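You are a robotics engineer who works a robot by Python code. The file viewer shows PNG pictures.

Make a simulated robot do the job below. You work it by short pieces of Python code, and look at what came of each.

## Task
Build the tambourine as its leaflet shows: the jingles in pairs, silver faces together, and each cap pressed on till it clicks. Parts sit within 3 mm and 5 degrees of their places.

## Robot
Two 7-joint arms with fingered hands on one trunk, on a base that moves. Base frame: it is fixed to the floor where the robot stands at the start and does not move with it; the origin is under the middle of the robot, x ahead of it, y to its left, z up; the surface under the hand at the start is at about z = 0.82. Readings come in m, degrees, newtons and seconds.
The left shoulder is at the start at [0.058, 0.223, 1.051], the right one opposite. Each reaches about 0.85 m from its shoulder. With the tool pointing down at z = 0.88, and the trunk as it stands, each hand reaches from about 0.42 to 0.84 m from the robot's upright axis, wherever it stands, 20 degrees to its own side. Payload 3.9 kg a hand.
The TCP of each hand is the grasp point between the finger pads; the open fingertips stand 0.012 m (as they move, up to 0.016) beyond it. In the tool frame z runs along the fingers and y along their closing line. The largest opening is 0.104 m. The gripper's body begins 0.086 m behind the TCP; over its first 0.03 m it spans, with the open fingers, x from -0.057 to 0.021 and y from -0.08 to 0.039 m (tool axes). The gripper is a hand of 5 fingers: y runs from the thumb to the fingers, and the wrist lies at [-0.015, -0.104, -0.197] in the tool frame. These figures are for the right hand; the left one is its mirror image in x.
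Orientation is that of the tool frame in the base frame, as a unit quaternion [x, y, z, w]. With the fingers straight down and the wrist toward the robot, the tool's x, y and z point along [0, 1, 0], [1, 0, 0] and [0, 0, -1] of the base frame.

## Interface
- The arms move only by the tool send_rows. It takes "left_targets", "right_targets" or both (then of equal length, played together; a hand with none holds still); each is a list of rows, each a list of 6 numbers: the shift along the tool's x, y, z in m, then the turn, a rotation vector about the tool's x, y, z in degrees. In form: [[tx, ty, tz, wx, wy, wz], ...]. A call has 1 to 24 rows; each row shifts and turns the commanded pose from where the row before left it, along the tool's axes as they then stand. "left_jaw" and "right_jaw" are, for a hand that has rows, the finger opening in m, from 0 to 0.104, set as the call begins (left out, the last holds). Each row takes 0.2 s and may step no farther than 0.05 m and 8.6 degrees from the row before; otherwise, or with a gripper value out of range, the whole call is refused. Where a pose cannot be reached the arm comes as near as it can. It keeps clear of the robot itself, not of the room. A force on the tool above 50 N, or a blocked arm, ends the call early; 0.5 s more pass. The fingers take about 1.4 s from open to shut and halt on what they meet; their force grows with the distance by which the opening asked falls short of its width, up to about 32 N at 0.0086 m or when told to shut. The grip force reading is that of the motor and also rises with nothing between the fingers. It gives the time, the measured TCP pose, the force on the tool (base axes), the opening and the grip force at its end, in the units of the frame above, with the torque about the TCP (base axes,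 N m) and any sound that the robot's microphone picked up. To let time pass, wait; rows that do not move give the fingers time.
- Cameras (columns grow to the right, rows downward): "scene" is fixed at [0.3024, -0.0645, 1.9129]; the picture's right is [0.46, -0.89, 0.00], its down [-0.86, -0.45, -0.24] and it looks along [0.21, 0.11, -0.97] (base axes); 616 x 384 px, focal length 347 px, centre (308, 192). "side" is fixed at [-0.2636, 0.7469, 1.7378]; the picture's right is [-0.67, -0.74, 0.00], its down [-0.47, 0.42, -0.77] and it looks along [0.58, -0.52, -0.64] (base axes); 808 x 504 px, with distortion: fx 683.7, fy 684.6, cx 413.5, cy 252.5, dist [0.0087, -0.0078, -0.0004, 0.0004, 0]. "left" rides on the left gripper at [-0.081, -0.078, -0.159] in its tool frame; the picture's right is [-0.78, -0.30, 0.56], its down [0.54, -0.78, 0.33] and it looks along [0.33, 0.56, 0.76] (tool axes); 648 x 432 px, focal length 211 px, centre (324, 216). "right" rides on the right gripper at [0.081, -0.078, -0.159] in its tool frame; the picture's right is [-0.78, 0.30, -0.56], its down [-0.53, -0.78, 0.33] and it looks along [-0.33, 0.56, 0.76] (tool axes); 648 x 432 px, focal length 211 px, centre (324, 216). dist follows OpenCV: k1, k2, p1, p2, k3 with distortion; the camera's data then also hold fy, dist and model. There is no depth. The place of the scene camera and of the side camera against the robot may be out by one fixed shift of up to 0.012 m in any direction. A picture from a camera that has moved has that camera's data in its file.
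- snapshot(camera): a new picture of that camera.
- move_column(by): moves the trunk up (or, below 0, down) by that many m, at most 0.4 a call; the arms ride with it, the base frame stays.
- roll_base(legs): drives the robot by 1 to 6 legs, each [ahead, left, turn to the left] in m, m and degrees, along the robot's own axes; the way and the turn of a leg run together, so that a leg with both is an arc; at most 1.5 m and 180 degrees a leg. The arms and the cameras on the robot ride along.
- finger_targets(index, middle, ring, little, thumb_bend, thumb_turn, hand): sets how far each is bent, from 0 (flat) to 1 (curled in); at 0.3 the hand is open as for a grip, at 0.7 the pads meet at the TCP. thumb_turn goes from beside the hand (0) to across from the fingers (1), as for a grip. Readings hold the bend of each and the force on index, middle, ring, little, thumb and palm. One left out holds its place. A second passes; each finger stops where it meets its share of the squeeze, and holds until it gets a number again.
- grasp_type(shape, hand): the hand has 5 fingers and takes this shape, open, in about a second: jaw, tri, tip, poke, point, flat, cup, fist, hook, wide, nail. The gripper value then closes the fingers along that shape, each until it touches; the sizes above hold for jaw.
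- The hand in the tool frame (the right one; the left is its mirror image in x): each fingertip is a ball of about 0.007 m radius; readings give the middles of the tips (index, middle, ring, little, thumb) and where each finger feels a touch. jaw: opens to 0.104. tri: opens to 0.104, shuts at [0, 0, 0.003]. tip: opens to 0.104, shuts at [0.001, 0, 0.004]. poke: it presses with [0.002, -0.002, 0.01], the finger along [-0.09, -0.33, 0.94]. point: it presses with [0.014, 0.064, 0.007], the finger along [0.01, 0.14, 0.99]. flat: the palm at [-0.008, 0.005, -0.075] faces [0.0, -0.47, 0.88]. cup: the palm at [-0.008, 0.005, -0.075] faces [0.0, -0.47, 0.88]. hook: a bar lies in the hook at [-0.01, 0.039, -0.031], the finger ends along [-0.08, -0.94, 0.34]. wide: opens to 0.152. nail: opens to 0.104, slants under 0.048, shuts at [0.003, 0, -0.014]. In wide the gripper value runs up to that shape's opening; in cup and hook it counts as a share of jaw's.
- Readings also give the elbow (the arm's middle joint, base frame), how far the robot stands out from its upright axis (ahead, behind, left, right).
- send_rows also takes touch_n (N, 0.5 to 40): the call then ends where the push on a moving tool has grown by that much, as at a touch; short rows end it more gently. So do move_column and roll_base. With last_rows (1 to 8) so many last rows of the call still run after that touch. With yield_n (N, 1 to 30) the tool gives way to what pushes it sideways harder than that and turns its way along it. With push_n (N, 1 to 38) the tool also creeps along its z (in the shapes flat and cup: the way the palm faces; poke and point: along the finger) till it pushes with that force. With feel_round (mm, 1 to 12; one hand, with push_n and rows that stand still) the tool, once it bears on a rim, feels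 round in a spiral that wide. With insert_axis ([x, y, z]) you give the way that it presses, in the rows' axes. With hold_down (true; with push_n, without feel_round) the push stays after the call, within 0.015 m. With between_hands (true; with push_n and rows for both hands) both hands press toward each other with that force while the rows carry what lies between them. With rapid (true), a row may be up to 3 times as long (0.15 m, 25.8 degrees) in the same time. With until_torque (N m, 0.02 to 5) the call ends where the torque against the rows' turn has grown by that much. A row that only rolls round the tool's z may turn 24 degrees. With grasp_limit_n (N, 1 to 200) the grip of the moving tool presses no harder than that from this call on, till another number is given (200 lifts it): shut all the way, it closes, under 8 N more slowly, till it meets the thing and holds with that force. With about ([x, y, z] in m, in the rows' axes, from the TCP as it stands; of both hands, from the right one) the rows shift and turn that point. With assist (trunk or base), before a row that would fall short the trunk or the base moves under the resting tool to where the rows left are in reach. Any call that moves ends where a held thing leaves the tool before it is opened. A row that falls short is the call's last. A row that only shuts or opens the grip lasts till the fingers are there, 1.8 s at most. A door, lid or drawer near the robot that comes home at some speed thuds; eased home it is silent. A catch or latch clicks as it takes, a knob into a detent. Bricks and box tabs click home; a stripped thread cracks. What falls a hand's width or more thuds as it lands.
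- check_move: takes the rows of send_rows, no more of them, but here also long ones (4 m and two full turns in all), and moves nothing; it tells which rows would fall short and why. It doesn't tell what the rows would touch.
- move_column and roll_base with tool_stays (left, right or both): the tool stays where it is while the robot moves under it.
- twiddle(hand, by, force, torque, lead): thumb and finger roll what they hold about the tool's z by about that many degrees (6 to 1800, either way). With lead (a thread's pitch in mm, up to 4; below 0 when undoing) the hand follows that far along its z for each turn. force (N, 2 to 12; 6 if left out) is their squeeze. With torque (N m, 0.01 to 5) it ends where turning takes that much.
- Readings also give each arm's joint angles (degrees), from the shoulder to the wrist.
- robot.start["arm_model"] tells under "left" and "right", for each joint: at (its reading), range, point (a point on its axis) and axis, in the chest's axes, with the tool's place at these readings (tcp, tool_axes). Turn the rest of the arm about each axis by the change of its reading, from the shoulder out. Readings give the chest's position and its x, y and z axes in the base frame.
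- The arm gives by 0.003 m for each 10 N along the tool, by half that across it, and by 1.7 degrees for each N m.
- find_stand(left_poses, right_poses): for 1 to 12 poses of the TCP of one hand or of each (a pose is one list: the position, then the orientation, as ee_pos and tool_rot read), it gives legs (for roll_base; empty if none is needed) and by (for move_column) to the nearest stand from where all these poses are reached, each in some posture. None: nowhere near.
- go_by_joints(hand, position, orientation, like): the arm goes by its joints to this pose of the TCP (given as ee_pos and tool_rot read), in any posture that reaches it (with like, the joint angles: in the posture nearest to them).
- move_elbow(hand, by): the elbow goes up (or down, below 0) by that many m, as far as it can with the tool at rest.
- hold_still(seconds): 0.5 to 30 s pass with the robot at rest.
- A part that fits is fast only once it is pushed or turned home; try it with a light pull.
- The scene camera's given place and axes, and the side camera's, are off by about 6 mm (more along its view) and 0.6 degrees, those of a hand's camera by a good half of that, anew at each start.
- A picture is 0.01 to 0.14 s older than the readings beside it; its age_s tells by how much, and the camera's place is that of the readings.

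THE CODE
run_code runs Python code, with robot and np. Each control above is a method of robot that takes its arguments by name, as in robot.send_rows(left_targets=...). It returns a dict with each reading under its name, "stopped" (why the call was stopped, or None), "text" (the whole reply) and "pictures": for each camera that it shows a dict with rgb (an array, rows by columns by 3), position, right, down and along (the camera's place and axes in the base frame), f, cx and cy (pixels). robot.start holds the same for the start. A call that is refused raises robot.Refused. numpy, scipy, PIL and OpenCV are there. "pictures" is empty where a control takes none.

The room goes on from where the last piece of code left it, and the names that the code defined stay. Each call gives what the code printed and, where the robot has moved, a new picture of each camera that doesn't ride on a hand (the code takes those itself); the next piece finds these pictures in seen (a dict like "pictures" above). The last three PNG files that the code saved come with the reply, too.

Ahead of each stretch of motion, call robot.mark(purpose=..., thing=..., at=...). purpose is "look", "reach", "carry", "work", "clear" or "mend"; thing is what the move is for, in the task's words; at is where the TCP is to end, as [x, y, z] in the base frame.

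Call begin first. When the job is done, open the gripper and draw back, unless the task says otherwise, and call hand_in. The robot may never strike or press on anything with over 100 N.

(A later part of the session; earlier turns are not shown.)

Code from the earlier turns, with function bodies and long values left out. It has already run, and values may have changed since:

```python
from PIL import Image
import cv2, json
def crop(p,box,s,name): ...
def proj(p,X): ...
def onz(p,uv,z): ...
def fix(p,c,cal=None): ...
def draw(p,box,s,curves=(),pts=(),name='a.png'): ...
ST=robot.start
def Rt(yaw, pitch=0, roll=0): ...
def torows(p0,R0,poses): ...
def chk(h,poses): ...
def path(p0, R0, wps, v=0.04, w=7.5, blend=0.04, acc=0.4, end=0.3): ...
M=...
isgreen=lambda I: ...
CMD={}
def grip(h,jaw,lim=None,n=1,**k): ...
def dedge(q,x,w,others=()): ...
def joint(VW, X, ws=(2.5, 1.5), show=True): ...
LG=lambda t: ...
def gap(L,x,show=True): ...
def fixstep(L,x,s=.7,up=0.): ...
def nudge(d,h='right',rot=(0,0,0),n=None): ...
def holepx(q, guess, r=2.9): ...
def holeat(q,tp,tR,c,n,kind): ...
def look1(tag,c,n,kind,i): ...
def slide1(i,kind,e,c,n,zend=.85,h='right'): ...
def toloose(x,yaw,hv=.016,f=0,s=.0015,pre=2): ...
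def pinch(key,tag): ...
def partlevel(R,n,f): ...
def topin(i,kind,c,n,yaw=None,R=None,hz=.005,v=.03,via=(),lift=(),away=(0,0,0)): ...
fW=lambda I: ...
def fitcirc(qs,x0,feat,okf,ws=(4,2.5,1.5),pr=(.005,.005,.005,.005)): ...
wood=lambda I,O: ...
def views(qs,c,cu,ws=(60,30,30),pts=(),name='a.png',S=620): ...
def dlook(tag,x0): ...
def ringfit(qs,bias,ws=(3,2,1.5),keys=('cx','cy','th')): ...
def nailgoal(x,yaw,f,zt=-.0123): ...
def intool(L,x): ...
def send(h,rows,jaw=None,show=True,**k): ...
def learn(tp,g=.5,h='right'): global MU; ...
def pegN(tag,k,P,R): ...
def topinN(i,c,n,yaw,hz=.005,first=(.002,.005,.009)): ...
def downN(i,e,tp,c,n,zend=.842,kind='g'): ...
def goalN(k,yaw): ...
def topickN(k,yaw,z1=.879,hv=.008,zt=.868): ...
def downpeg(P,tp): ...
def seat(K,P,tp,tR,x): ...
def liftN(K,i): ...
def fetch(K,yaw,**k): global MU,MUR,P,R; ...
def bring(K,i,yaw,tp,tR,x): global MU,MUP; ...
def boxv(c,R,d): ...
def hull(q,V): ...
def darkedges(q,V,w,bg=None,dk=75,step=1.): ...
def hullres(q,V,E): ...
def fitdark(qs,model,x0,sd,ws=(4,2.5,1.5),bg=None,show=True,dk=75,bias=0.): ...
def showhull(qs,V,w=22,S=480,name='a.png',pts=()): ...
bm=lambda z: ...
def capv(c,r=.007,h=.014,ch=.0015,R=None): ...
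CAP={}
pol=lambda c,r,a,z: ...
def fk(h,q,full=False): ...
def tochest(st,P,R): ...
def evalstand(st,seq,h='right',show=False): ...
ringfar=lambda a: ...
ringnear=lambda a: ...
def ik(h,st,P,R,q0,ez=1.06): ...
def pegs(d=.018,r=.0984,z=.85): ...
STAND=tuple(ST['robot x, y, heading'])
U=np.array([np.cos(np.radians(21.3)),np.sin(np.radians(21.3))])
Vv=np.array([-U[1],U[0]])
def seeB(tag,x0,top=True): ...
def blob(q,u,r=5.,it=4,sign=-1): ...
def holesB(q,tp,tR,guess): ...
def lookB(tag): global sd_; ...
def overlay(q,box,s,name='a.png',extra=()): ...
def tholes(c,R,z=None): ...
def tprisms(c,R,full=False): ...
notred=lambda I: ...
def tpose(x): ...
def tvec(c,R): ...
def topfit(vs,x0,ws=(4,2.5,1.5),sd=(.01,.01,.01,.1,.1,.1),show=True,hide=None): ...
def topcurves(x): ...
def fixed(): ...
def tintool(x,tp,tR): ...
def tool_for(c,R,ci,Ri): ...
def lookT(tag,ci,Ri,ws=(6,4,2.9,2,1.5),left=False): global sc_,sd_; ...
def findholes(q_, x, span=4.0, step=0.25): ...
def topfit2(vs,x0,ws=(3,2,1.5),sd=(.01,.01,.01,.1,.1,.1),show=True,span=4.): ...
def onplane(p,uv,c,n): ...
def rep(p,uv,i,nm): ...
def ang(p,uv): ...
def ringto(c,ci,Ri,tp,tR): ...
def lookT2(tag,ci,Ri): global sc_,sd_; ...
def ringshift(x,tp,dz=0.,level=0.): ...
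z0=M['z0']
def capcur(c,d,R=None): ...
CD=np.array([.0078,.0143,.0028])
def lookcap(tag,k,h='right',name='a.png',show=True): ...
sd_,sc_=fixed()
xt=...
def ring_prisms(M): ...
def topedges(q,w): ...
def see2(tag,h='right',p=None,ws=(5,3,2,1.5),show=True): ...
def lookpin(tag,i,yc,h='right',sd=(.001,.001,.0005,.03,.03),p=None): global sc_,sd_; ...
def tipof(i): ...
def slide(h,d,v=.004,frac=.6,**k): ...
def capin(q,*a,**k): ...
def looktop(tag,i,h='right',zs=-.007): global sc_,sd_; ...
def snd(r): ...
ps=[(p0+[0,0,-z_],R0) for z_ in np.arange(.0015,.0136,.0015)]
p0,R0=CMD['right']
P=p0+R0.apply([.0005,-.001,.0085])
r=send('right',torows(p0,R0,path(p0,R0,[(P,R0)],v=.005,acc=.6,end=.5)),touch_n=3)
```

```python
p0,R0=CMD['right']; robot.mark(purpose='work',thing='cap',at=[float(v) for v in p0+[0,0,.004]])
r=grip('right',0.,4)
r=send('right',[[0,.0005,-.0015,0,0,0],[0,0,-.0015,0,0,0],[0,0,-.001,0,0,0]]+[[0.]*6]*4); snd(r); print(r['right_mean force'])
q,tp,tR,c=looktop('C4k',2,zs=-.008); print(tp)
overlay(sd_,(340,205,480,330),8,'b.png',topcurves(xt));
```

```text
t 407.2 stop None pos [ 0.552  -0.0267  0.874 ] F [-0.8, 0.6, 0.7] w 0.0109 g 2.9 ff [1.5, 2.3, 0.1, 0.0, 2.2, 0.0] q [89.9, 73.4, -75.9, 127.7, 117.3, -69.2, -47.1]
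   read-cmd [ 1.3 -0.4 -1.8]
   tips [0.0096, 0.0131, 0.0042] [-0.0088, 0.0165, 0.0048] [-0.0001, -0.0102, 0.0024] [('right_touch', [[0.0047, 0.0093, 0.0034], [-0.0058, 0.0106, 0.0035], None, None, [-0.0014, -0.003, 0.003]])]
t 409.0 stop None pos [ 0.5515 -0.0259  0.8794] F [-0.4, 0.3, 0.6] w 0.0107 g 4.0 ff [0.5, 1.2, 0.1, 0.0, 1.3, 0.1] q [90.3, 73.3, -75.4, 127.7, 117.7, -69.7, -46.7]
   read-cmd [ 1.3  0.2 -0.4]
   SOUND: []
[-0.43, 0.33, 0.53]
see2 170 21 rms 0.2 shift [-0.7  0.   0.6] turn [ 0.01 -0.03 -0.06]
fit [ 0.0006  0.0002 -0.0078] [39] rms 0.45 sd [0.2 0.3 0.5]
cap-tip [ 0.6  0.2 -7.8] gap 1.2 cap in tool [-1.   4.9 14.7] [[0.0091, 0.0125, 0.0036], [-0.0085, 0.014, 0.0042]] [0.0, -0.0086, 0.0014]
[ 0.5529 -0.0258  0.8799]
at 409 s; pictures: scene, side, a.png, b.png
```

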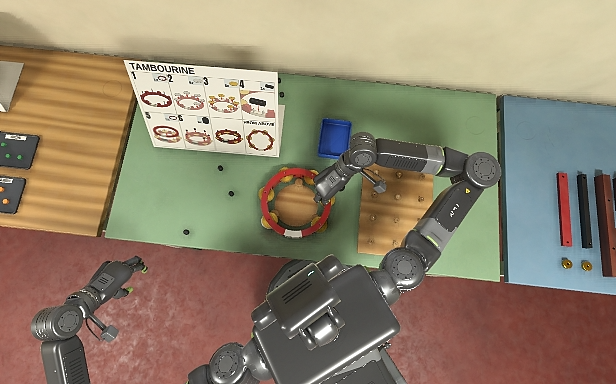

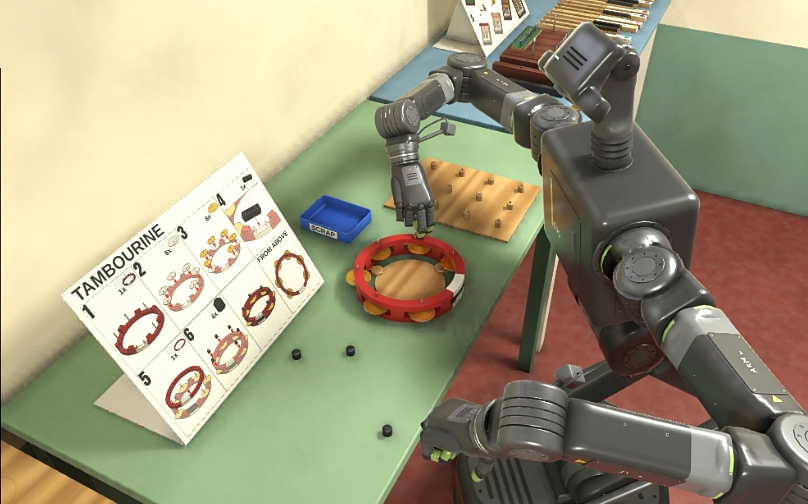

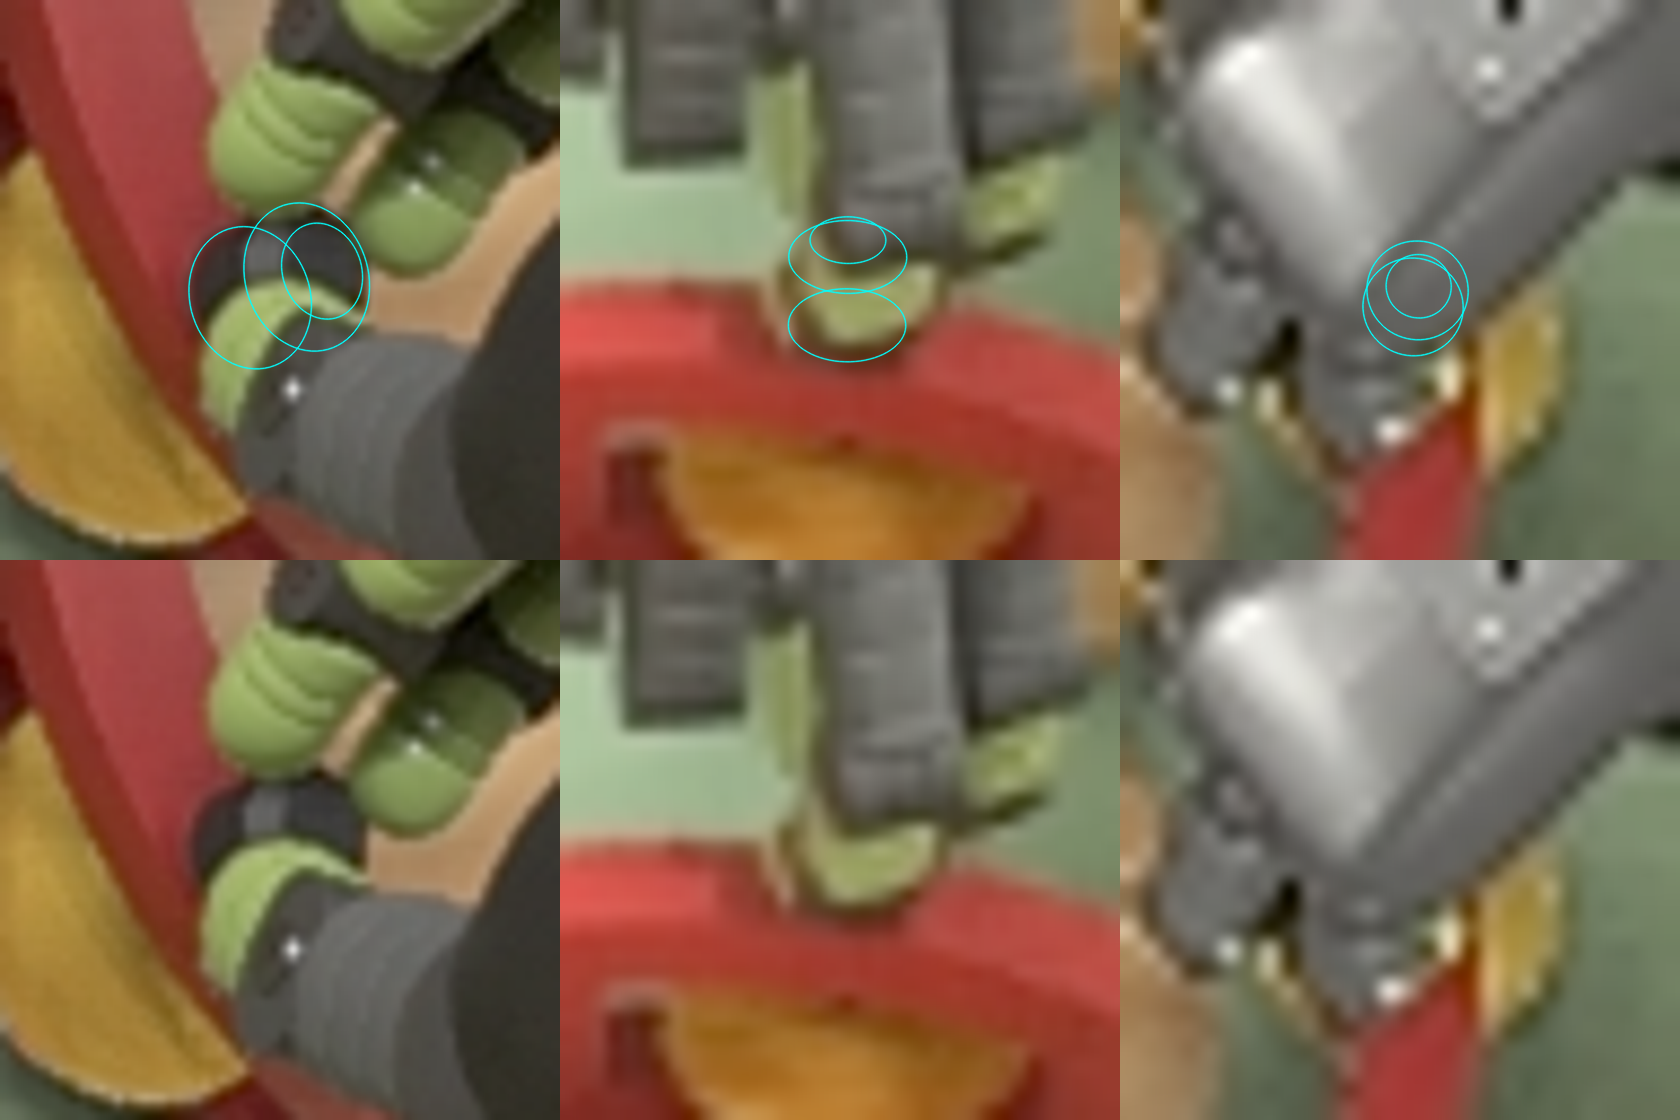

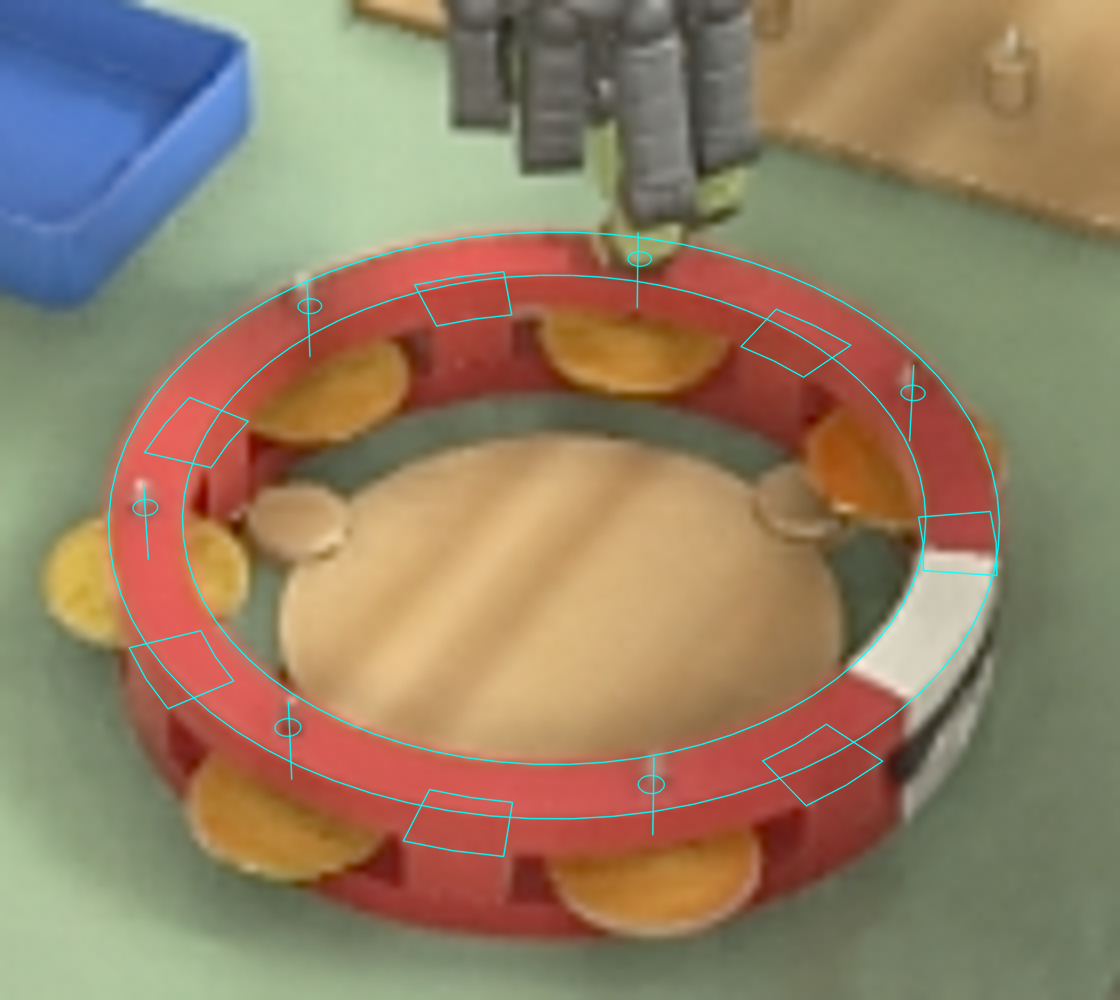

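```python
qa,qb=fix(LG('C4a')['p'],'right'),fix(LG('C4b')['p'],'right')
for k in(5,6):
    y=fitdark([qa,qb,sc_],lambda y:capv([y[0],y[1],z0],*CD),CAP[k][:2],[.01,.01],ws=(4,3,2,1.5),bg=isgreen); print(k,y,'u,v',y@U[:2],y@Vv[:2]); CAP[k]=np.r_[y,CD]
views([qa,sc_],np.r_[(CAP[5][:2]+CAP[6][:2])/2,z0],capcur(np.r_[CAP[5][:2],z0],CD)+capcur(np.r_[CAP[6][:2],z0],CD),ws=(45,22),S=800)
q0=np.array(ST['right_joint angles'],float)
for k,opts in((5,[(105,0,0),(95,0,0),(85,0,0),(105,0,-5),(95,0,-5),(105,0,-10)]),(6,[(108,0,-35),(108,0,-25),(100,0,-30),(115,0,-25)])):
    for o in opts:
        P=np.r_[CAP[k][:2],.834]; R=Rt(*o); qq,err,mg,pts=ik('right',STAND,P,R,q0); _,_,c_,Rc=tochest(STAND,P,R); W=np.array([c_+Rc.apply(p_) for p_ in pts])
        cam=P+R.apply([.081,-.078,-.159]); cor=[P+R.apply(v) for v in([-.058,.04,-.06],[-.058,.04,-.129],[-.045,.02,-.045],[.024,.05,-.06],[.024,.03,-.129])]
        print(k,o,np.round(qq),'err',round(err*1000,1),'mg',round(mg),'wrist u,v',np.round([W[5][:2]@U[:2],W[5][:2]@Vv[:2]],3),'elbow u',round(W[3][:2]@U[:2],3),'cam',np.round([cam[:2]@U[:2],cam[:2]@Vv[:2],cam[2]],3),'corners u',[round(v[:2]@U[:2],3) for v in cor])
```

```text
fit [0.8101 0.2847] [53, 56, 35] rms 0.42 sd [0.1 0.3]
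5 [0.8101 0.2847] u,v 0.8582296548355998 -0.028995587503776985
fit [0.8531 0.3213] [54, 54, 23] rms 0.4 sd [0.2 0.3]
6 [0.8531 0.3213] u,v 0.9115299048116345 -0.010536872505530502
5 (105, 0, 0) [ 93.  19. -68.  20.  98. -68. -54.] err 0.0 mg 18 wrist u,v [ 0.861 -0.134] elbow u 0.604 cam [ 0.769 -0.098  0.993] corners u [np.float64(0.92), np.float64(0.92), np.float64(0.905), np.float64(0.84), np.float64(0.838)]
5 (95, 0, 0) [ 95.  27. -82.  36. 103. -58. -34.] err 0.0 mg 34 wrist u,v [ 0.843 -0.133] elbow u 0.615 cam [ 0.759 -0.081  0.993] corners u [np.float64(0.925), np.float64(0.925), np.float64(0.907), np.float64(0.849), np.float64(0.844)]
5 (85, 0, 0) [ 96.  30. -87.  45.  97. -53. -16.] err 0.0 mg 43 wrist u,v [ 0.825 -0.129] elbow u 0.619 cam [ 0.751 -0.063  0.993] corners u [np.float64(0.928), np.float64(0.928), np.float64(0.907), np.float64(0.859), np.float64(0.85)]
5 (105, 0, -5) [ 94.  26. -81.  35. 104. -60. -47.] err 0.0 mg 33 wrist u,v [ 0.844 -0.133] elbow u 0.614 cam [ 0.756 -0.096  0.985] corners u [np.float64(0.915), np.float64(0.909), np.float64(0.901), np.float64(0.835), np.float64(0.827)]
5 (95, 0, -5) [ 96.  30. -86.  44.  99. -54. -29.] err 0.0 mg 42 wrist u,v [ 0.827 -0.129] elbow u 0.618 cam [ 0.746 -0.077  0.985] corners u [np.float64(0.92), np.float64(0.914), np.float64(0.903), np.float64(0.844), np.float64(0.833)]
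5 (105, 0, -10) [ 95.  30. -86.  45. 102. -54. -42.] err 0.0 mg 43 wrist u,v [ 0.827 -0.131] elbow u 0.619 cam [ 0.743 -0.095  0.977] corners u [np.float64(0.909), np.float64(0.897), np.float64(0.897), np.float64(0.83), np.float64(0.816)]
6 (108, 0, -35) [ 96.  29. -95.  49.  84. -35. -39.] err 0.0 mg 47 wrist u,v [ 0.805 -0.109] elbow u 0.618 cam [ 0.75  -0.079  0.918] corners u [np.float64(0.927), np.float64(0.887), np.float64(0.924), np.float64(0.86), np.float64(0.82)]
6 (108, 0, -25) [ 95.  23. -85.  33.  97. -46. -55.] err 0.0 mg 31 wrist u,v [ 0.836 -0.111] elbow u 0.61 cam [ 0.767 -0.08   0.944] corners u [np.float64(0.941), np.float64(0.912), np.float64(0.934), np.float64(0.867), np.float64(0.837)]
6 (100, 0, -30) [ 96.  26. -93.  44.  81. -40. -30.] err 0.0 mg 42 wrist u,v [ 0.807 -0.096] elbow u 0.614 cam [ 0.749 -0.058  0.931] corners u [np.float64(0.939), np.float64(0.905), np.float64(0.932), np.float64(0.872), np.float64(0.834)]
6 (115, 0, -25) [ 93.  21. -78.  26. 100. -50. -70.] err 0.0 mg 24 wrist u,v [ 0.848 -0.119] elbow u 0.606 cam [ 0.776 -0.097  0.944] corners u [np.float64(0.936), np.float64(0.907), np.float64(0.932), np.float64(0.861), np.float64(0.833)]
at 409 s; pictures: a.png
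```

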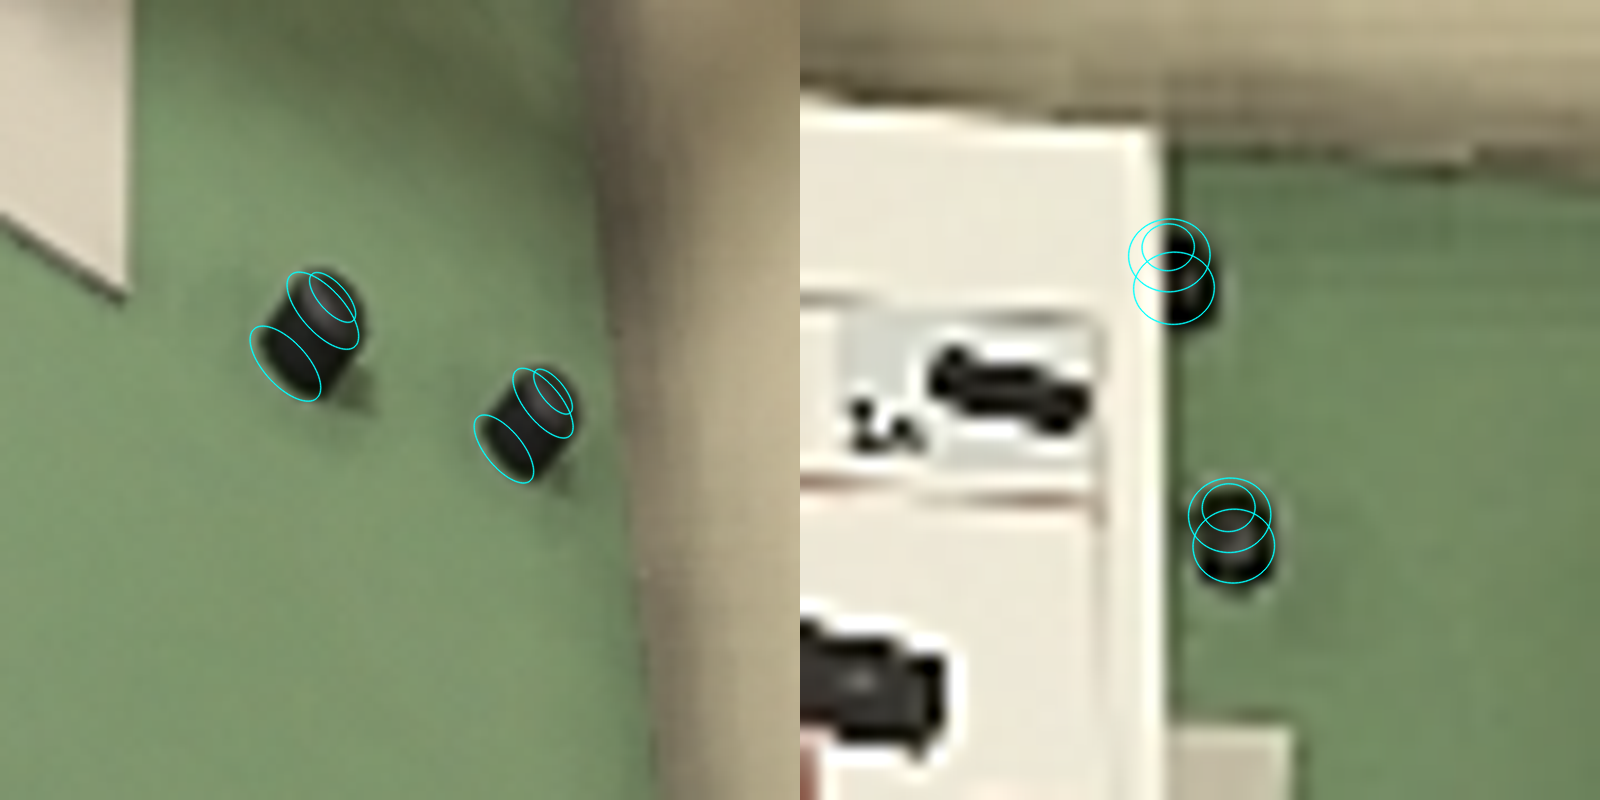

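```python
uvz=lambda u,v,z:np.r_[u*U[:2]+v*Vv[:2],z]
print('wall u',[round(onz(qa,np.array(u)/2.4,z0)[:2]@U[:2],4) for u in((866,100),(876,210),(885,320),(940,800))])
GC=np.array([-.0003,.0040,0]); Rk=Rt(100,0,-3); Pk=np.r_[CAP[5][:2],.855]-Rk.apply(GC); p0,R0=CMD['right']
ps=path(p0,R0,[(p0+[0,0,.035],R0),(uvz(.855,-.15,.905),Rt(104,0,-3)),(Pk+[0,0,.02]-Vv[:2]@[1,0]*np.array([.015,0,0])-Vv[:2]@[0,1]*np.array([0,.015,0]),Rk),(Pk,Rk)],v=.04,w=7,blend=.05,acc=.25,end=.17); print(len(ps),chk('right',ps)[:100])
print([np.round([p_[:2]@U[:2],p_[:2]@Vv[:2],p_[2]],3).tolist() for p_,_ in ps])
```

```text
wall u [np.float64(0.9502), np.float64(0.9474), np.float64(0.9441), np.float64(0.9468)]
17 every row is in reach
right fingertips at the last pose, as now bent (base frame): [[0.798, 0.291, 0
[[0.503, -0.224, 0.889], [0.506, -0.224, 0.908], [0.532, -0.218, 0.914], [0.57, -0.21, 0.913], [0.607, -0.202, 0.912], [0.645, -0.194, 0.911], [0.683, -0.186, 0.91], [0.721, -0.178, 0.909], [0.759, -0.17, 0.908], [0.797, -0.162, 0.907], [0.833, -0.149, 0.904], [0.854, -0.119, 0.896], [0.856, -0.088, 0.887], [0.857, -0.063, 0.879], [0.857, -0.045, 0.87], [0.857, -0.037, 0.86], [0.857, -0.033, 0.855]]
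at 409 s; pictures: scene, side
```

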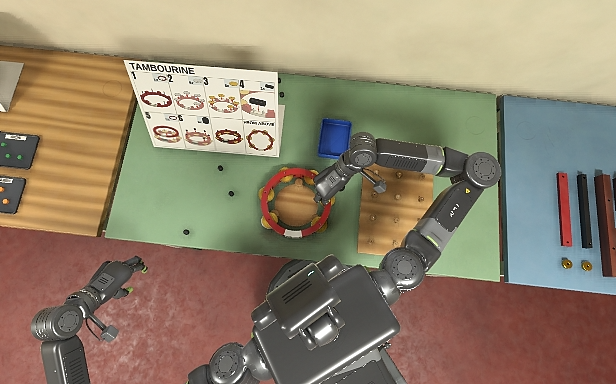

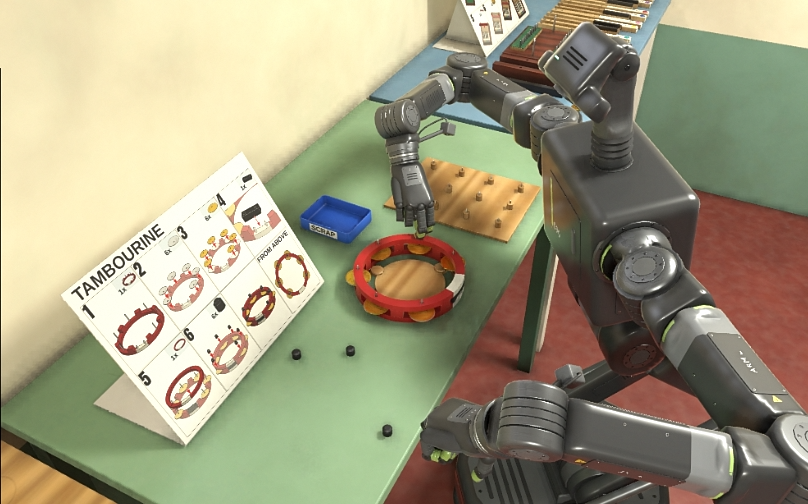

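```python
robot.mark(purpose='reach',thing='cap',at=[float(v) for v in Pk])
r=send('right',torows(p0,R0,ps),.032); snd(r)
q,tp,tR,c=lookcap('C5a',5); crop(q,(0,0,648,432),2,'b.png'); sd_,sc_=fixed(); crop(sd_,(340,205,480,330),8,'c.png')
```

```text
t 412.9 stop None pos [0.811  0.2827 0.8535] F [-0.6, 0.7, 1.0] w 0.0331 g 0.0 ff [0.1, 0.0, 0.0, 0.0, 0.1, 0.1] q [95.3, 26.7, -78.0, 36.8, 99.2, -61.3, -39.1]
   read-cmd [ 0.5  2.  -1.5]
   SOUND: []
fit [0.8094 0.2852] [50] rms 0.09 sd [0.1 0.1]
cap in tool [ 5.2  3.7 30.1] tp [0.8135 0.2822 0.8547] vis-cmd [ 3.   1.5 -0.3]
at 413 s; pictures: scene, side, a.png, b.png, c.png
```

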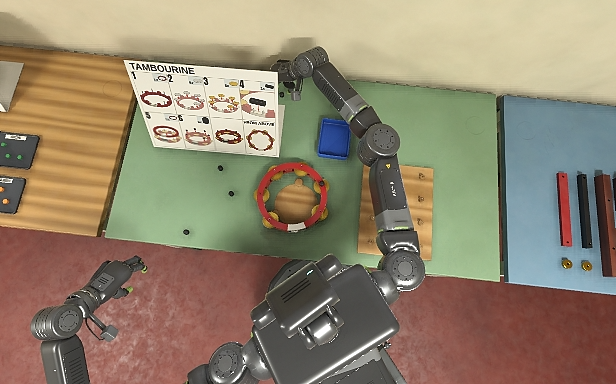

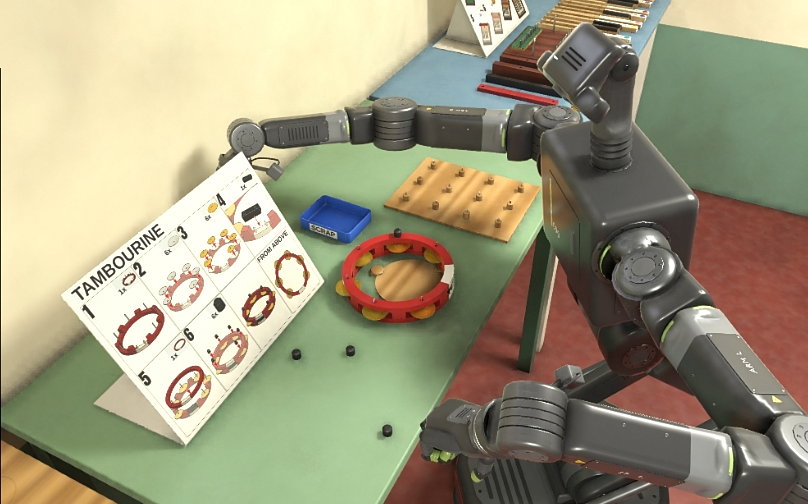

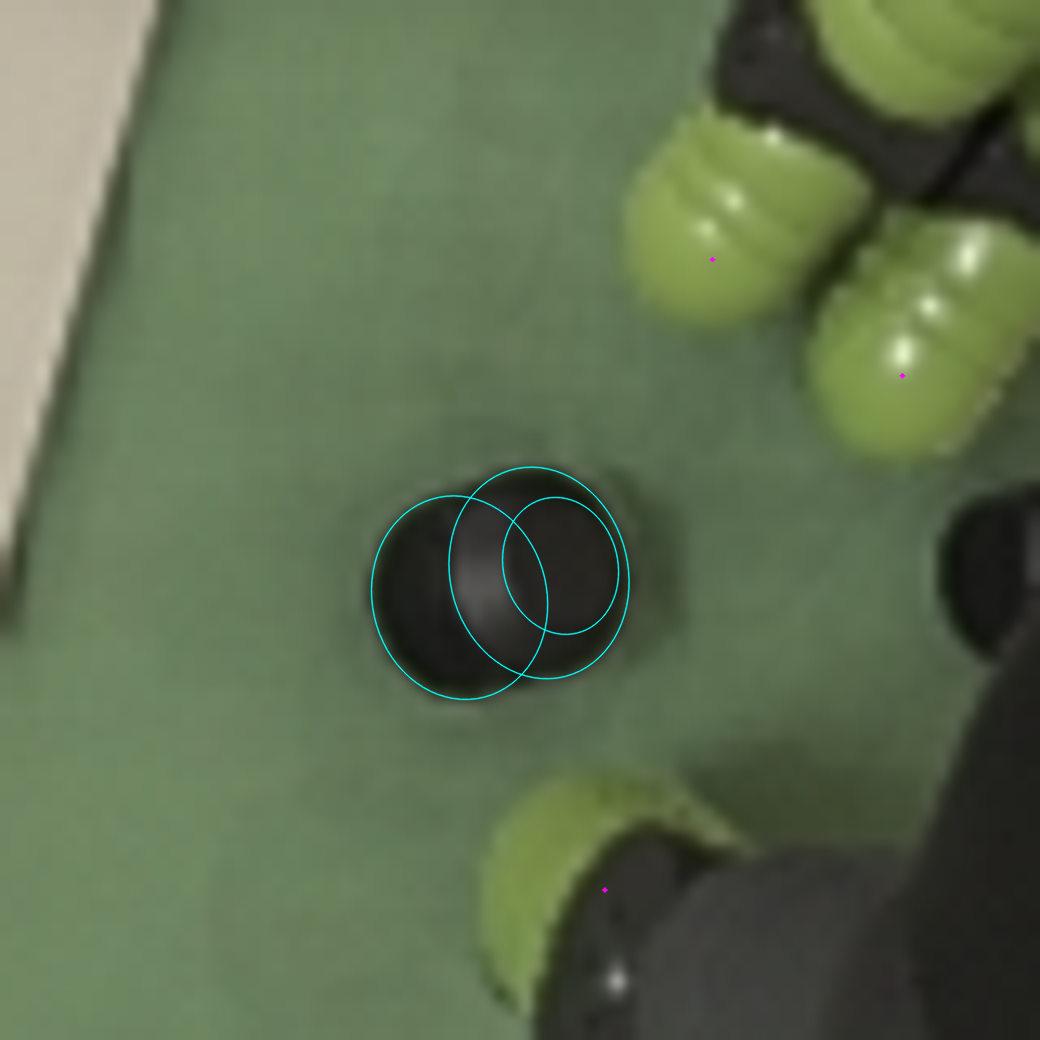

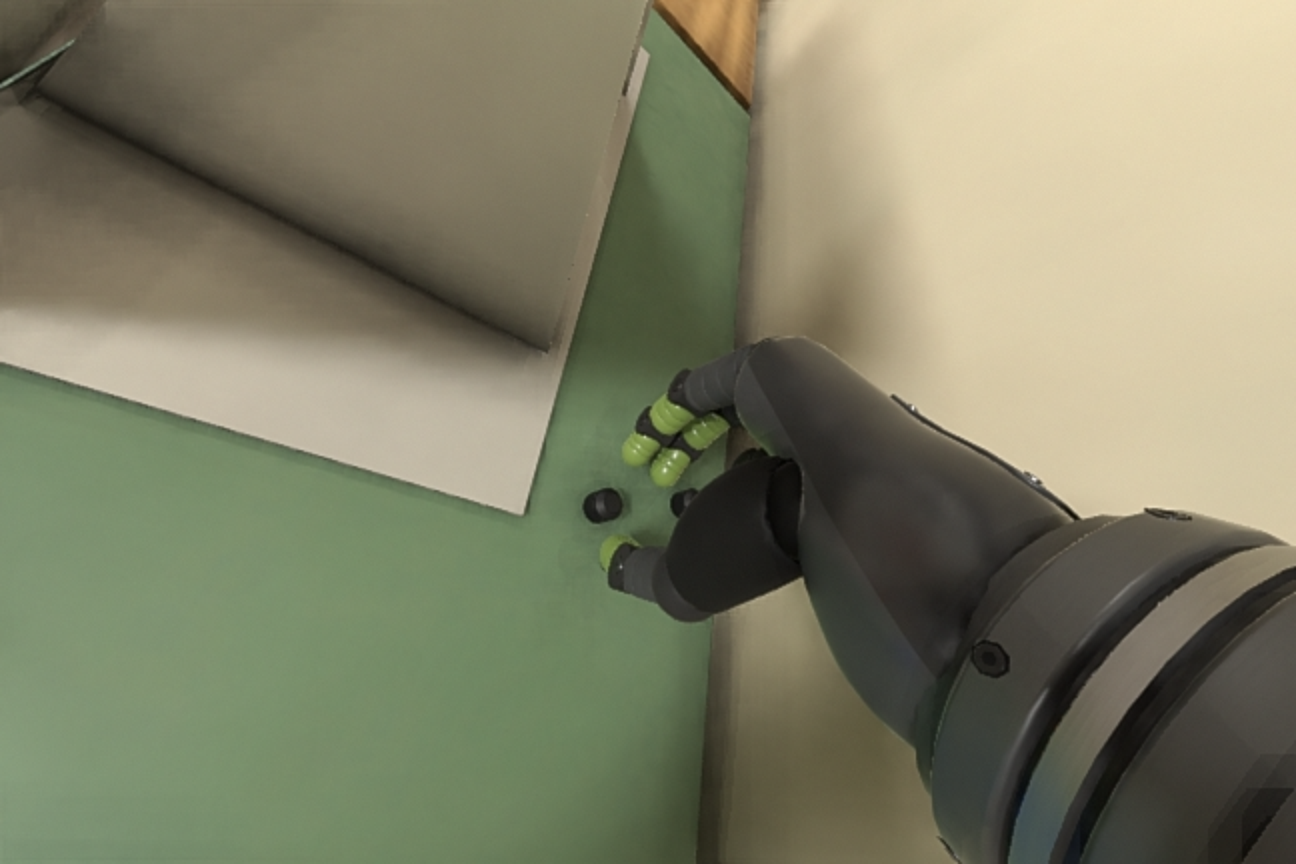

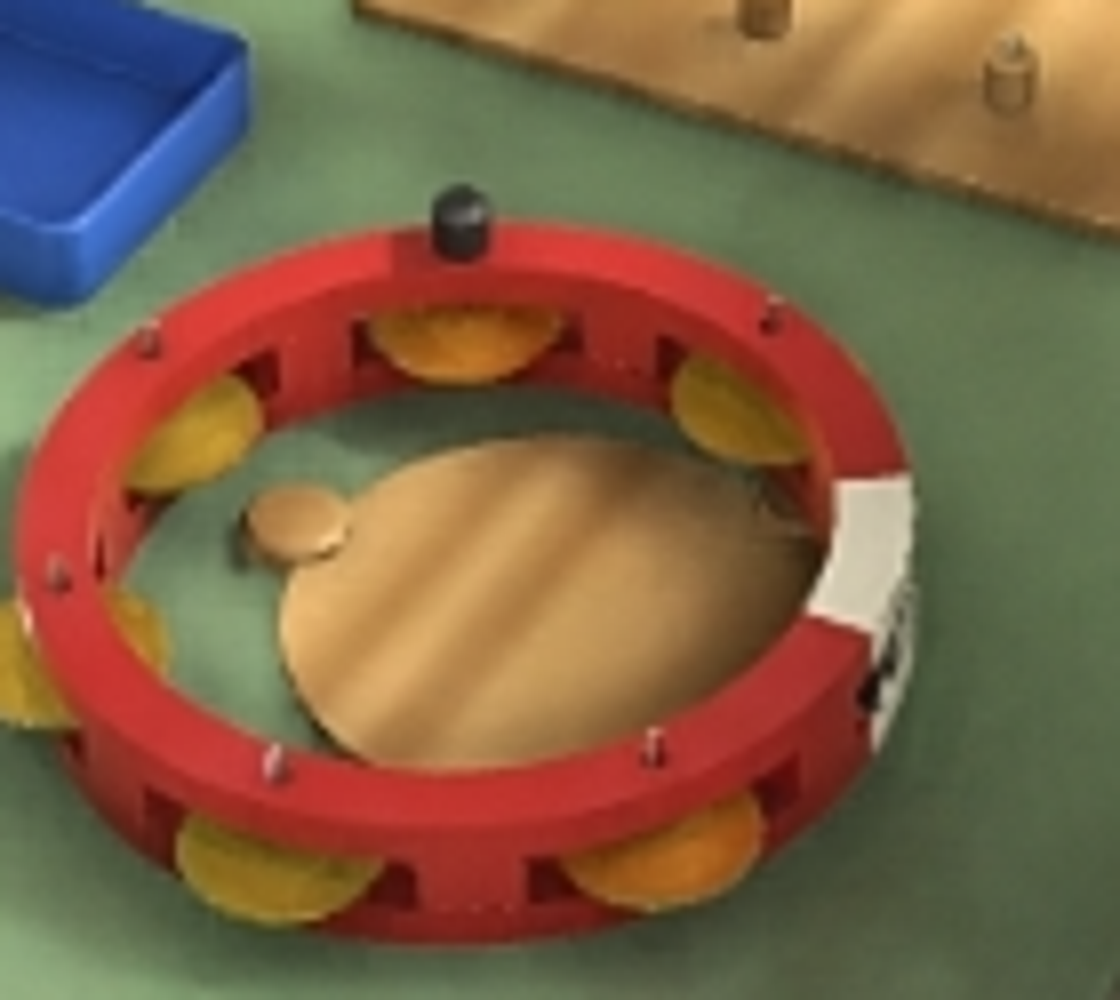

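```python
crop(sc_,(240,145,345,250),11,'a.png'); crop(sd_,(325,215,480,335),10,'b.png')
x0=np.r_[M['cx']+.017,M['cy']+.015,.856,0,0,M['th']+np.radians(14)]
hide={(c_,i) for c_ in('side','scene') for i in range(1,7)}
x=topfit([(sd_,'side'),(sc_,'scene')],x0,ws=(3,3,3,3,2.9,2,1.5),sd=(.02,.02,.01,.1,.1,.0001),hide=hide)
draw(sd_,(325,215,480,335),10,topcurves(x),name='c.png');
```

```text
top [0.5015 0.0775 0.8575] tilt [-2.46  0.56] yaw -143.46 [(147, []), (267, [])] rms 0.21 sd [0.2 0.1 0.2] [0.14 0.14 0.01]
at 413 s; pictures: a.png, b.png, c.png
```

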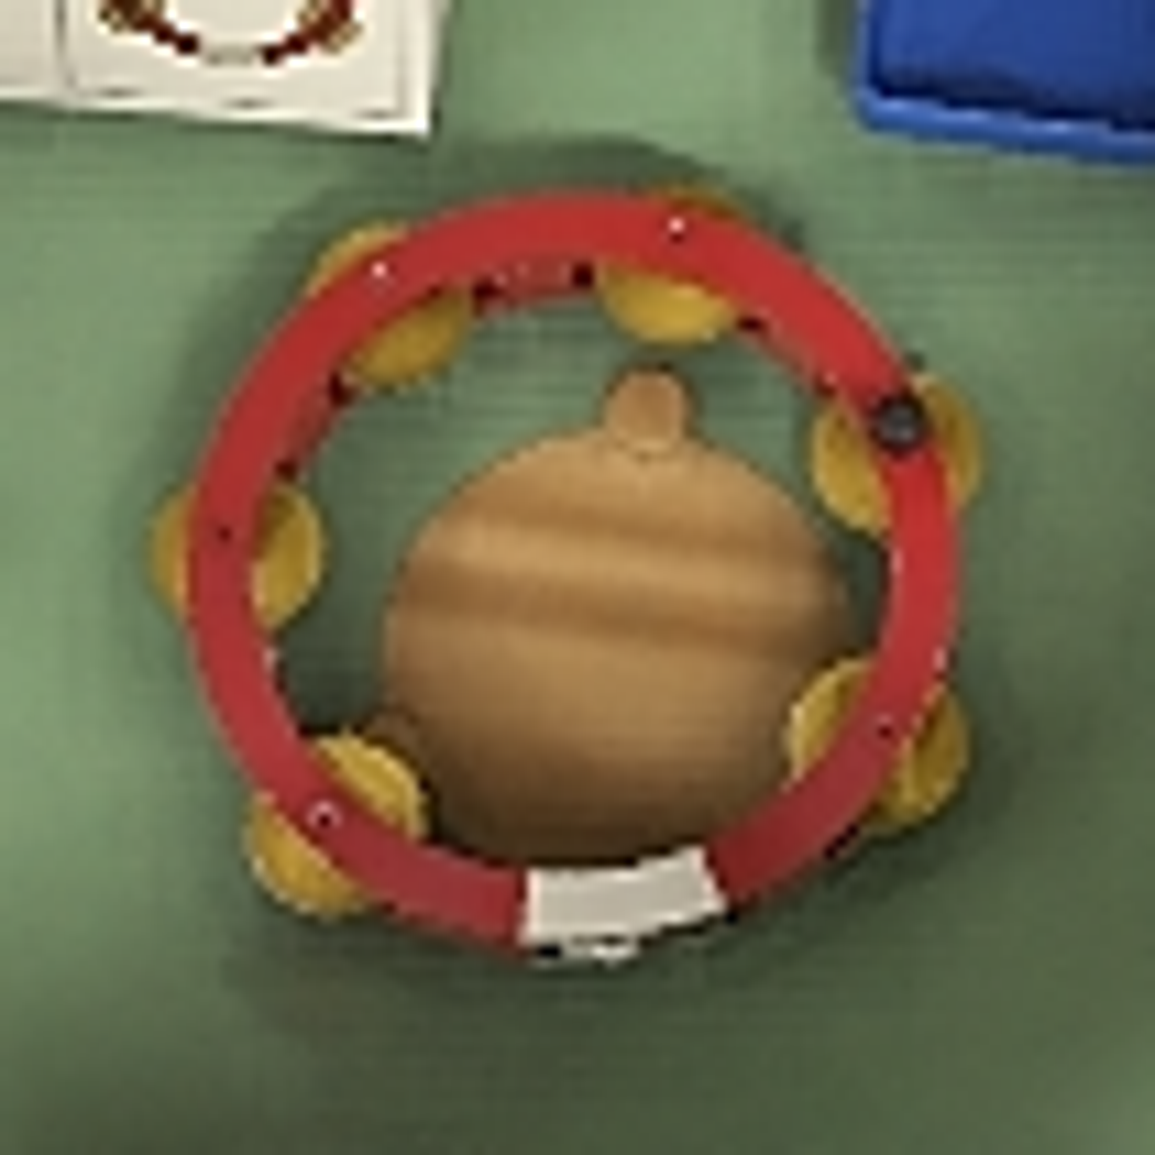

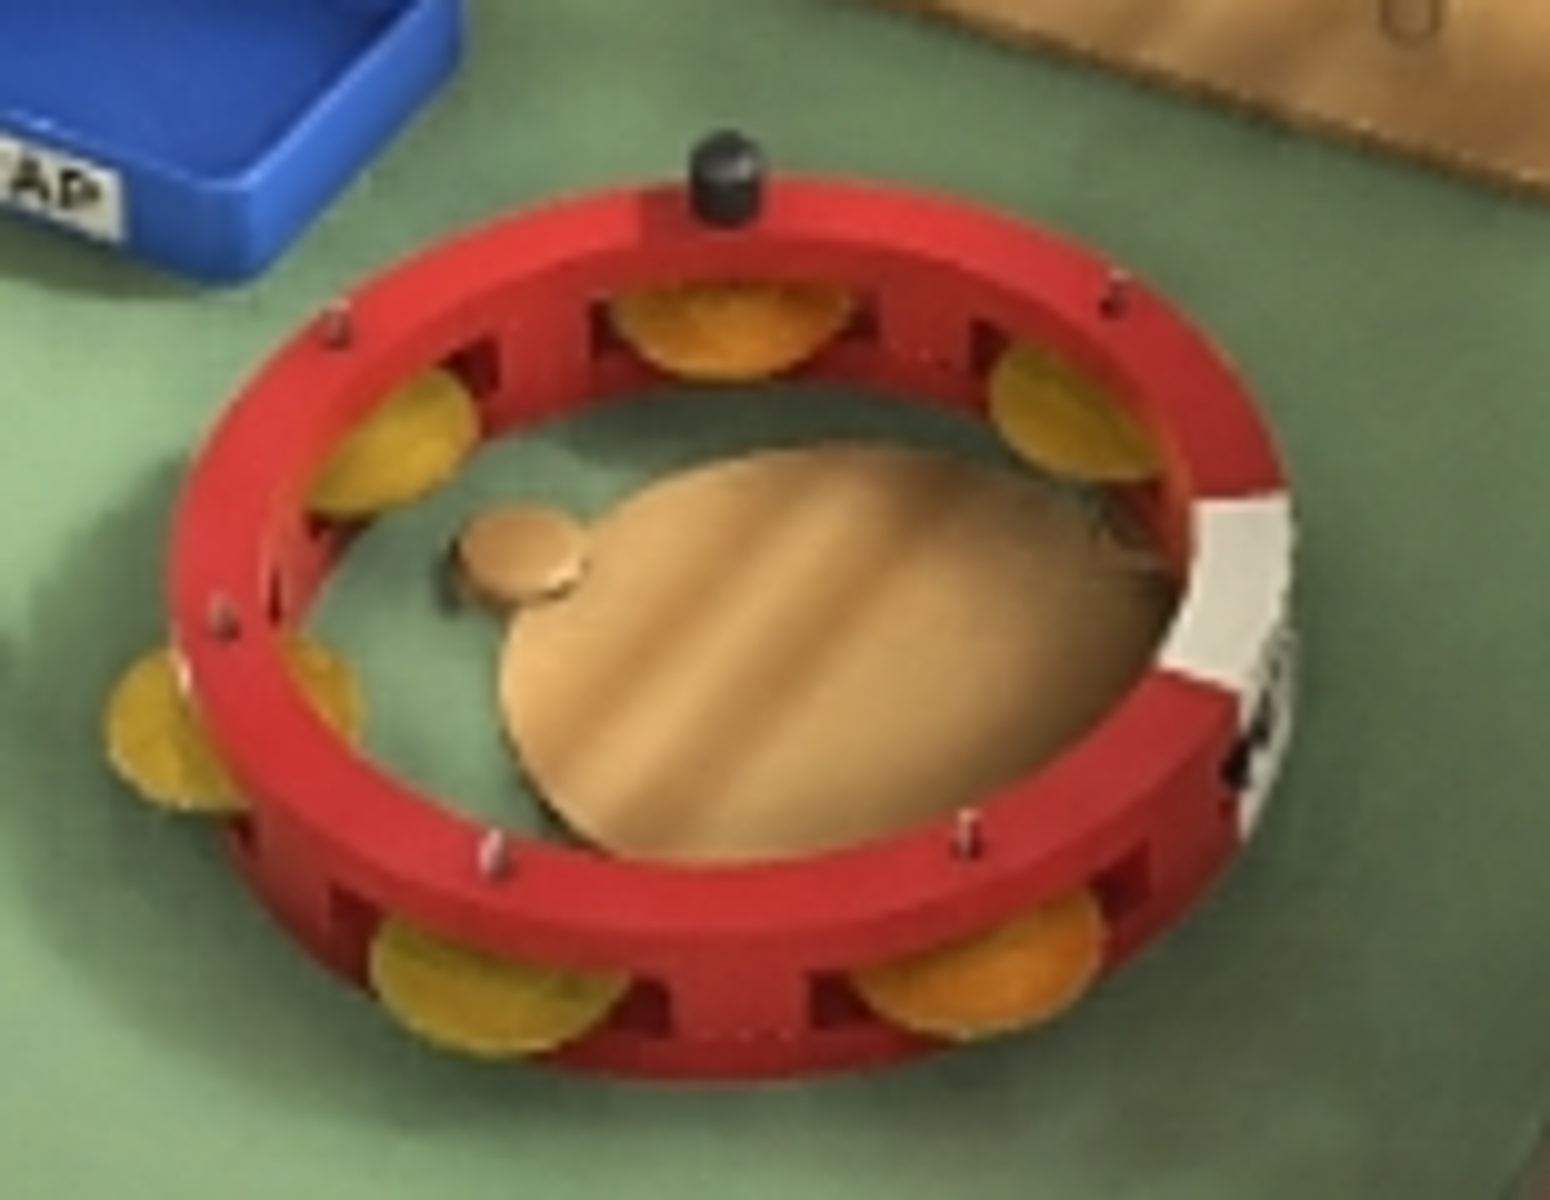

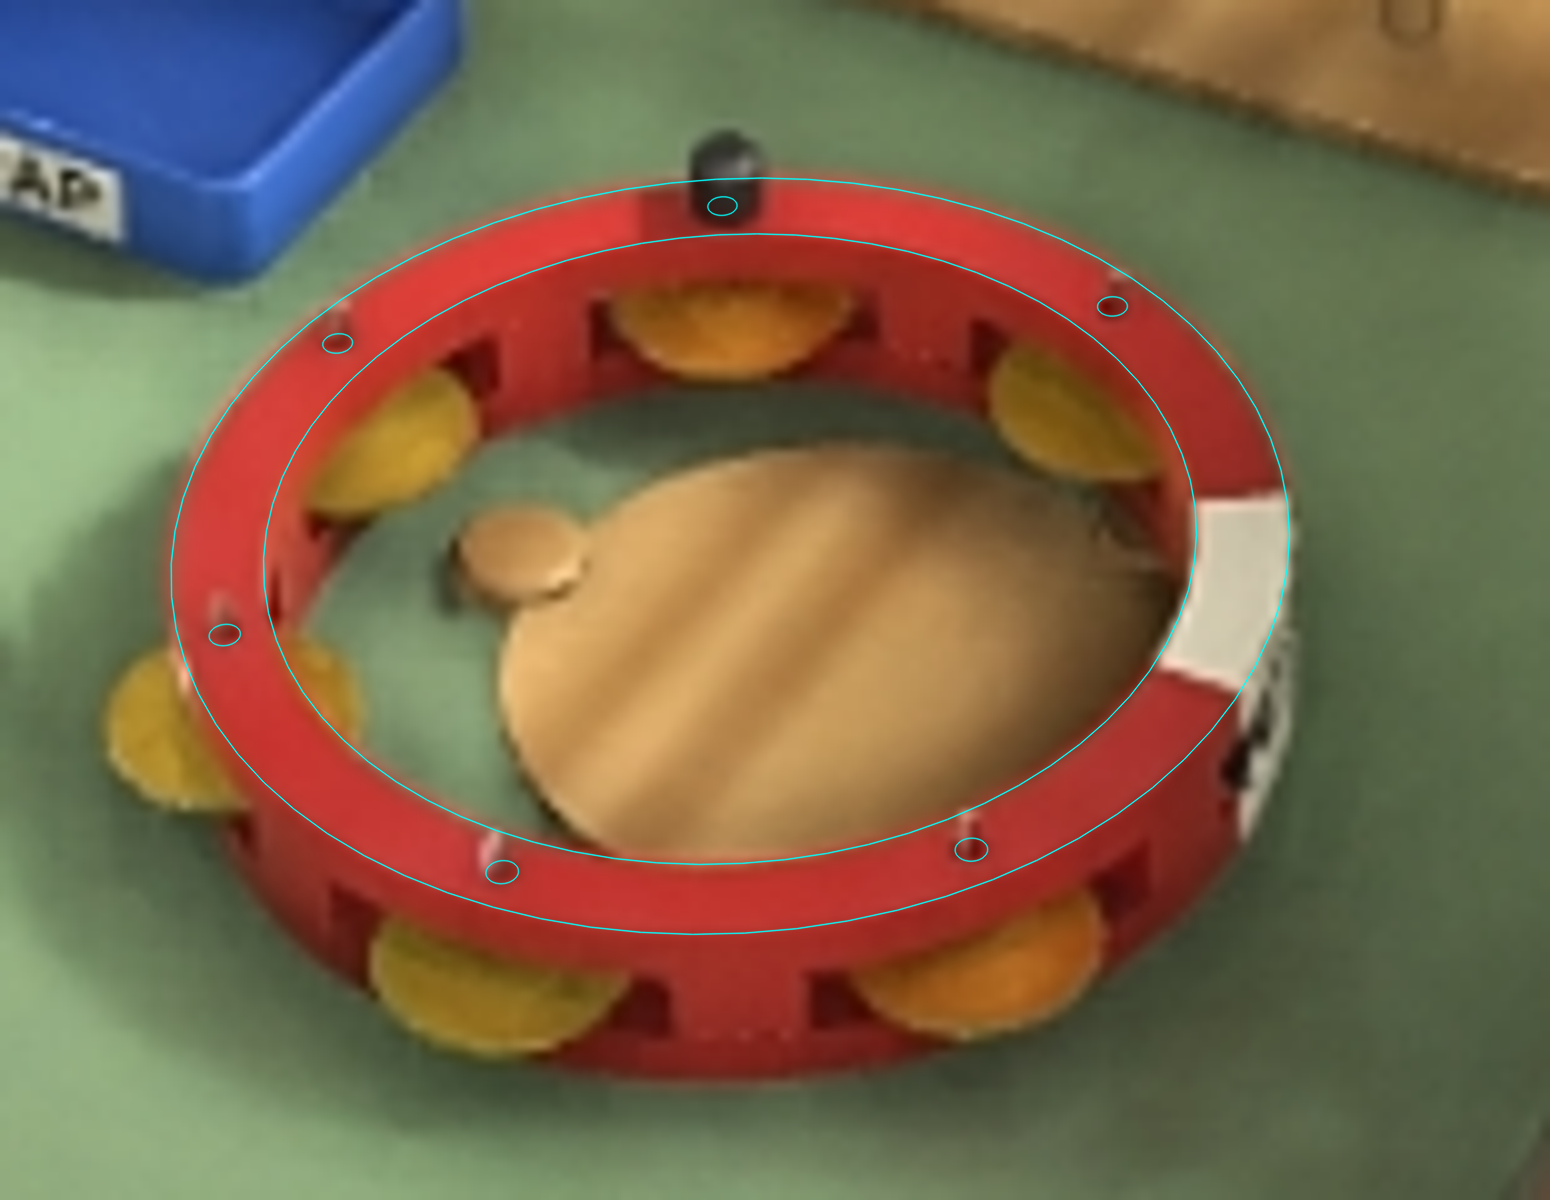

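```python
XD=x.copy()
p0,R0=CMD['right']; d=c-(tp+tR.apply(GC+[0,0,.0104])); print(d)
P=p0+d; robot.mark(purpose='reach',thing='cap',at=[float(v) for v in P])
ps=path(p0,R0,[(p0+[d[0],d[1],-.008],R0),(P,R0)],v=.005,blend=.004,acc=.6,end=.4)
r=send('right',torows(p0,R0,ps),touch_n=3)
q,tp,tR,c=lookcap('C5b',5)
```

```text
[-0.0043 -0.0011 -0.0199]
t 414.7 stop None pos [0.8077 0.2815 0.8338] F [-0.3, -0.2, -0.1] w 0.0331 g 0.1 ff [0.1, 0.0, 0.1, 0.0, 0.0, 0.1] q [93.1, 27.9, -77.9, 39.7, 98.3, -59.3, -37.9]
   read-cmd [ 1.5  1.8 -1.3]
fit [0.8087 0.285 ] [52] rms 0.13 sd [0.1 0.1]
cap in tool [-0.2  4.7  9.9] tp [0.8088 0.2803 0.8342] vis-cmd [ 2.5  0.6 -0.8]
at 415 s; pictures: scene, side, a.png
```

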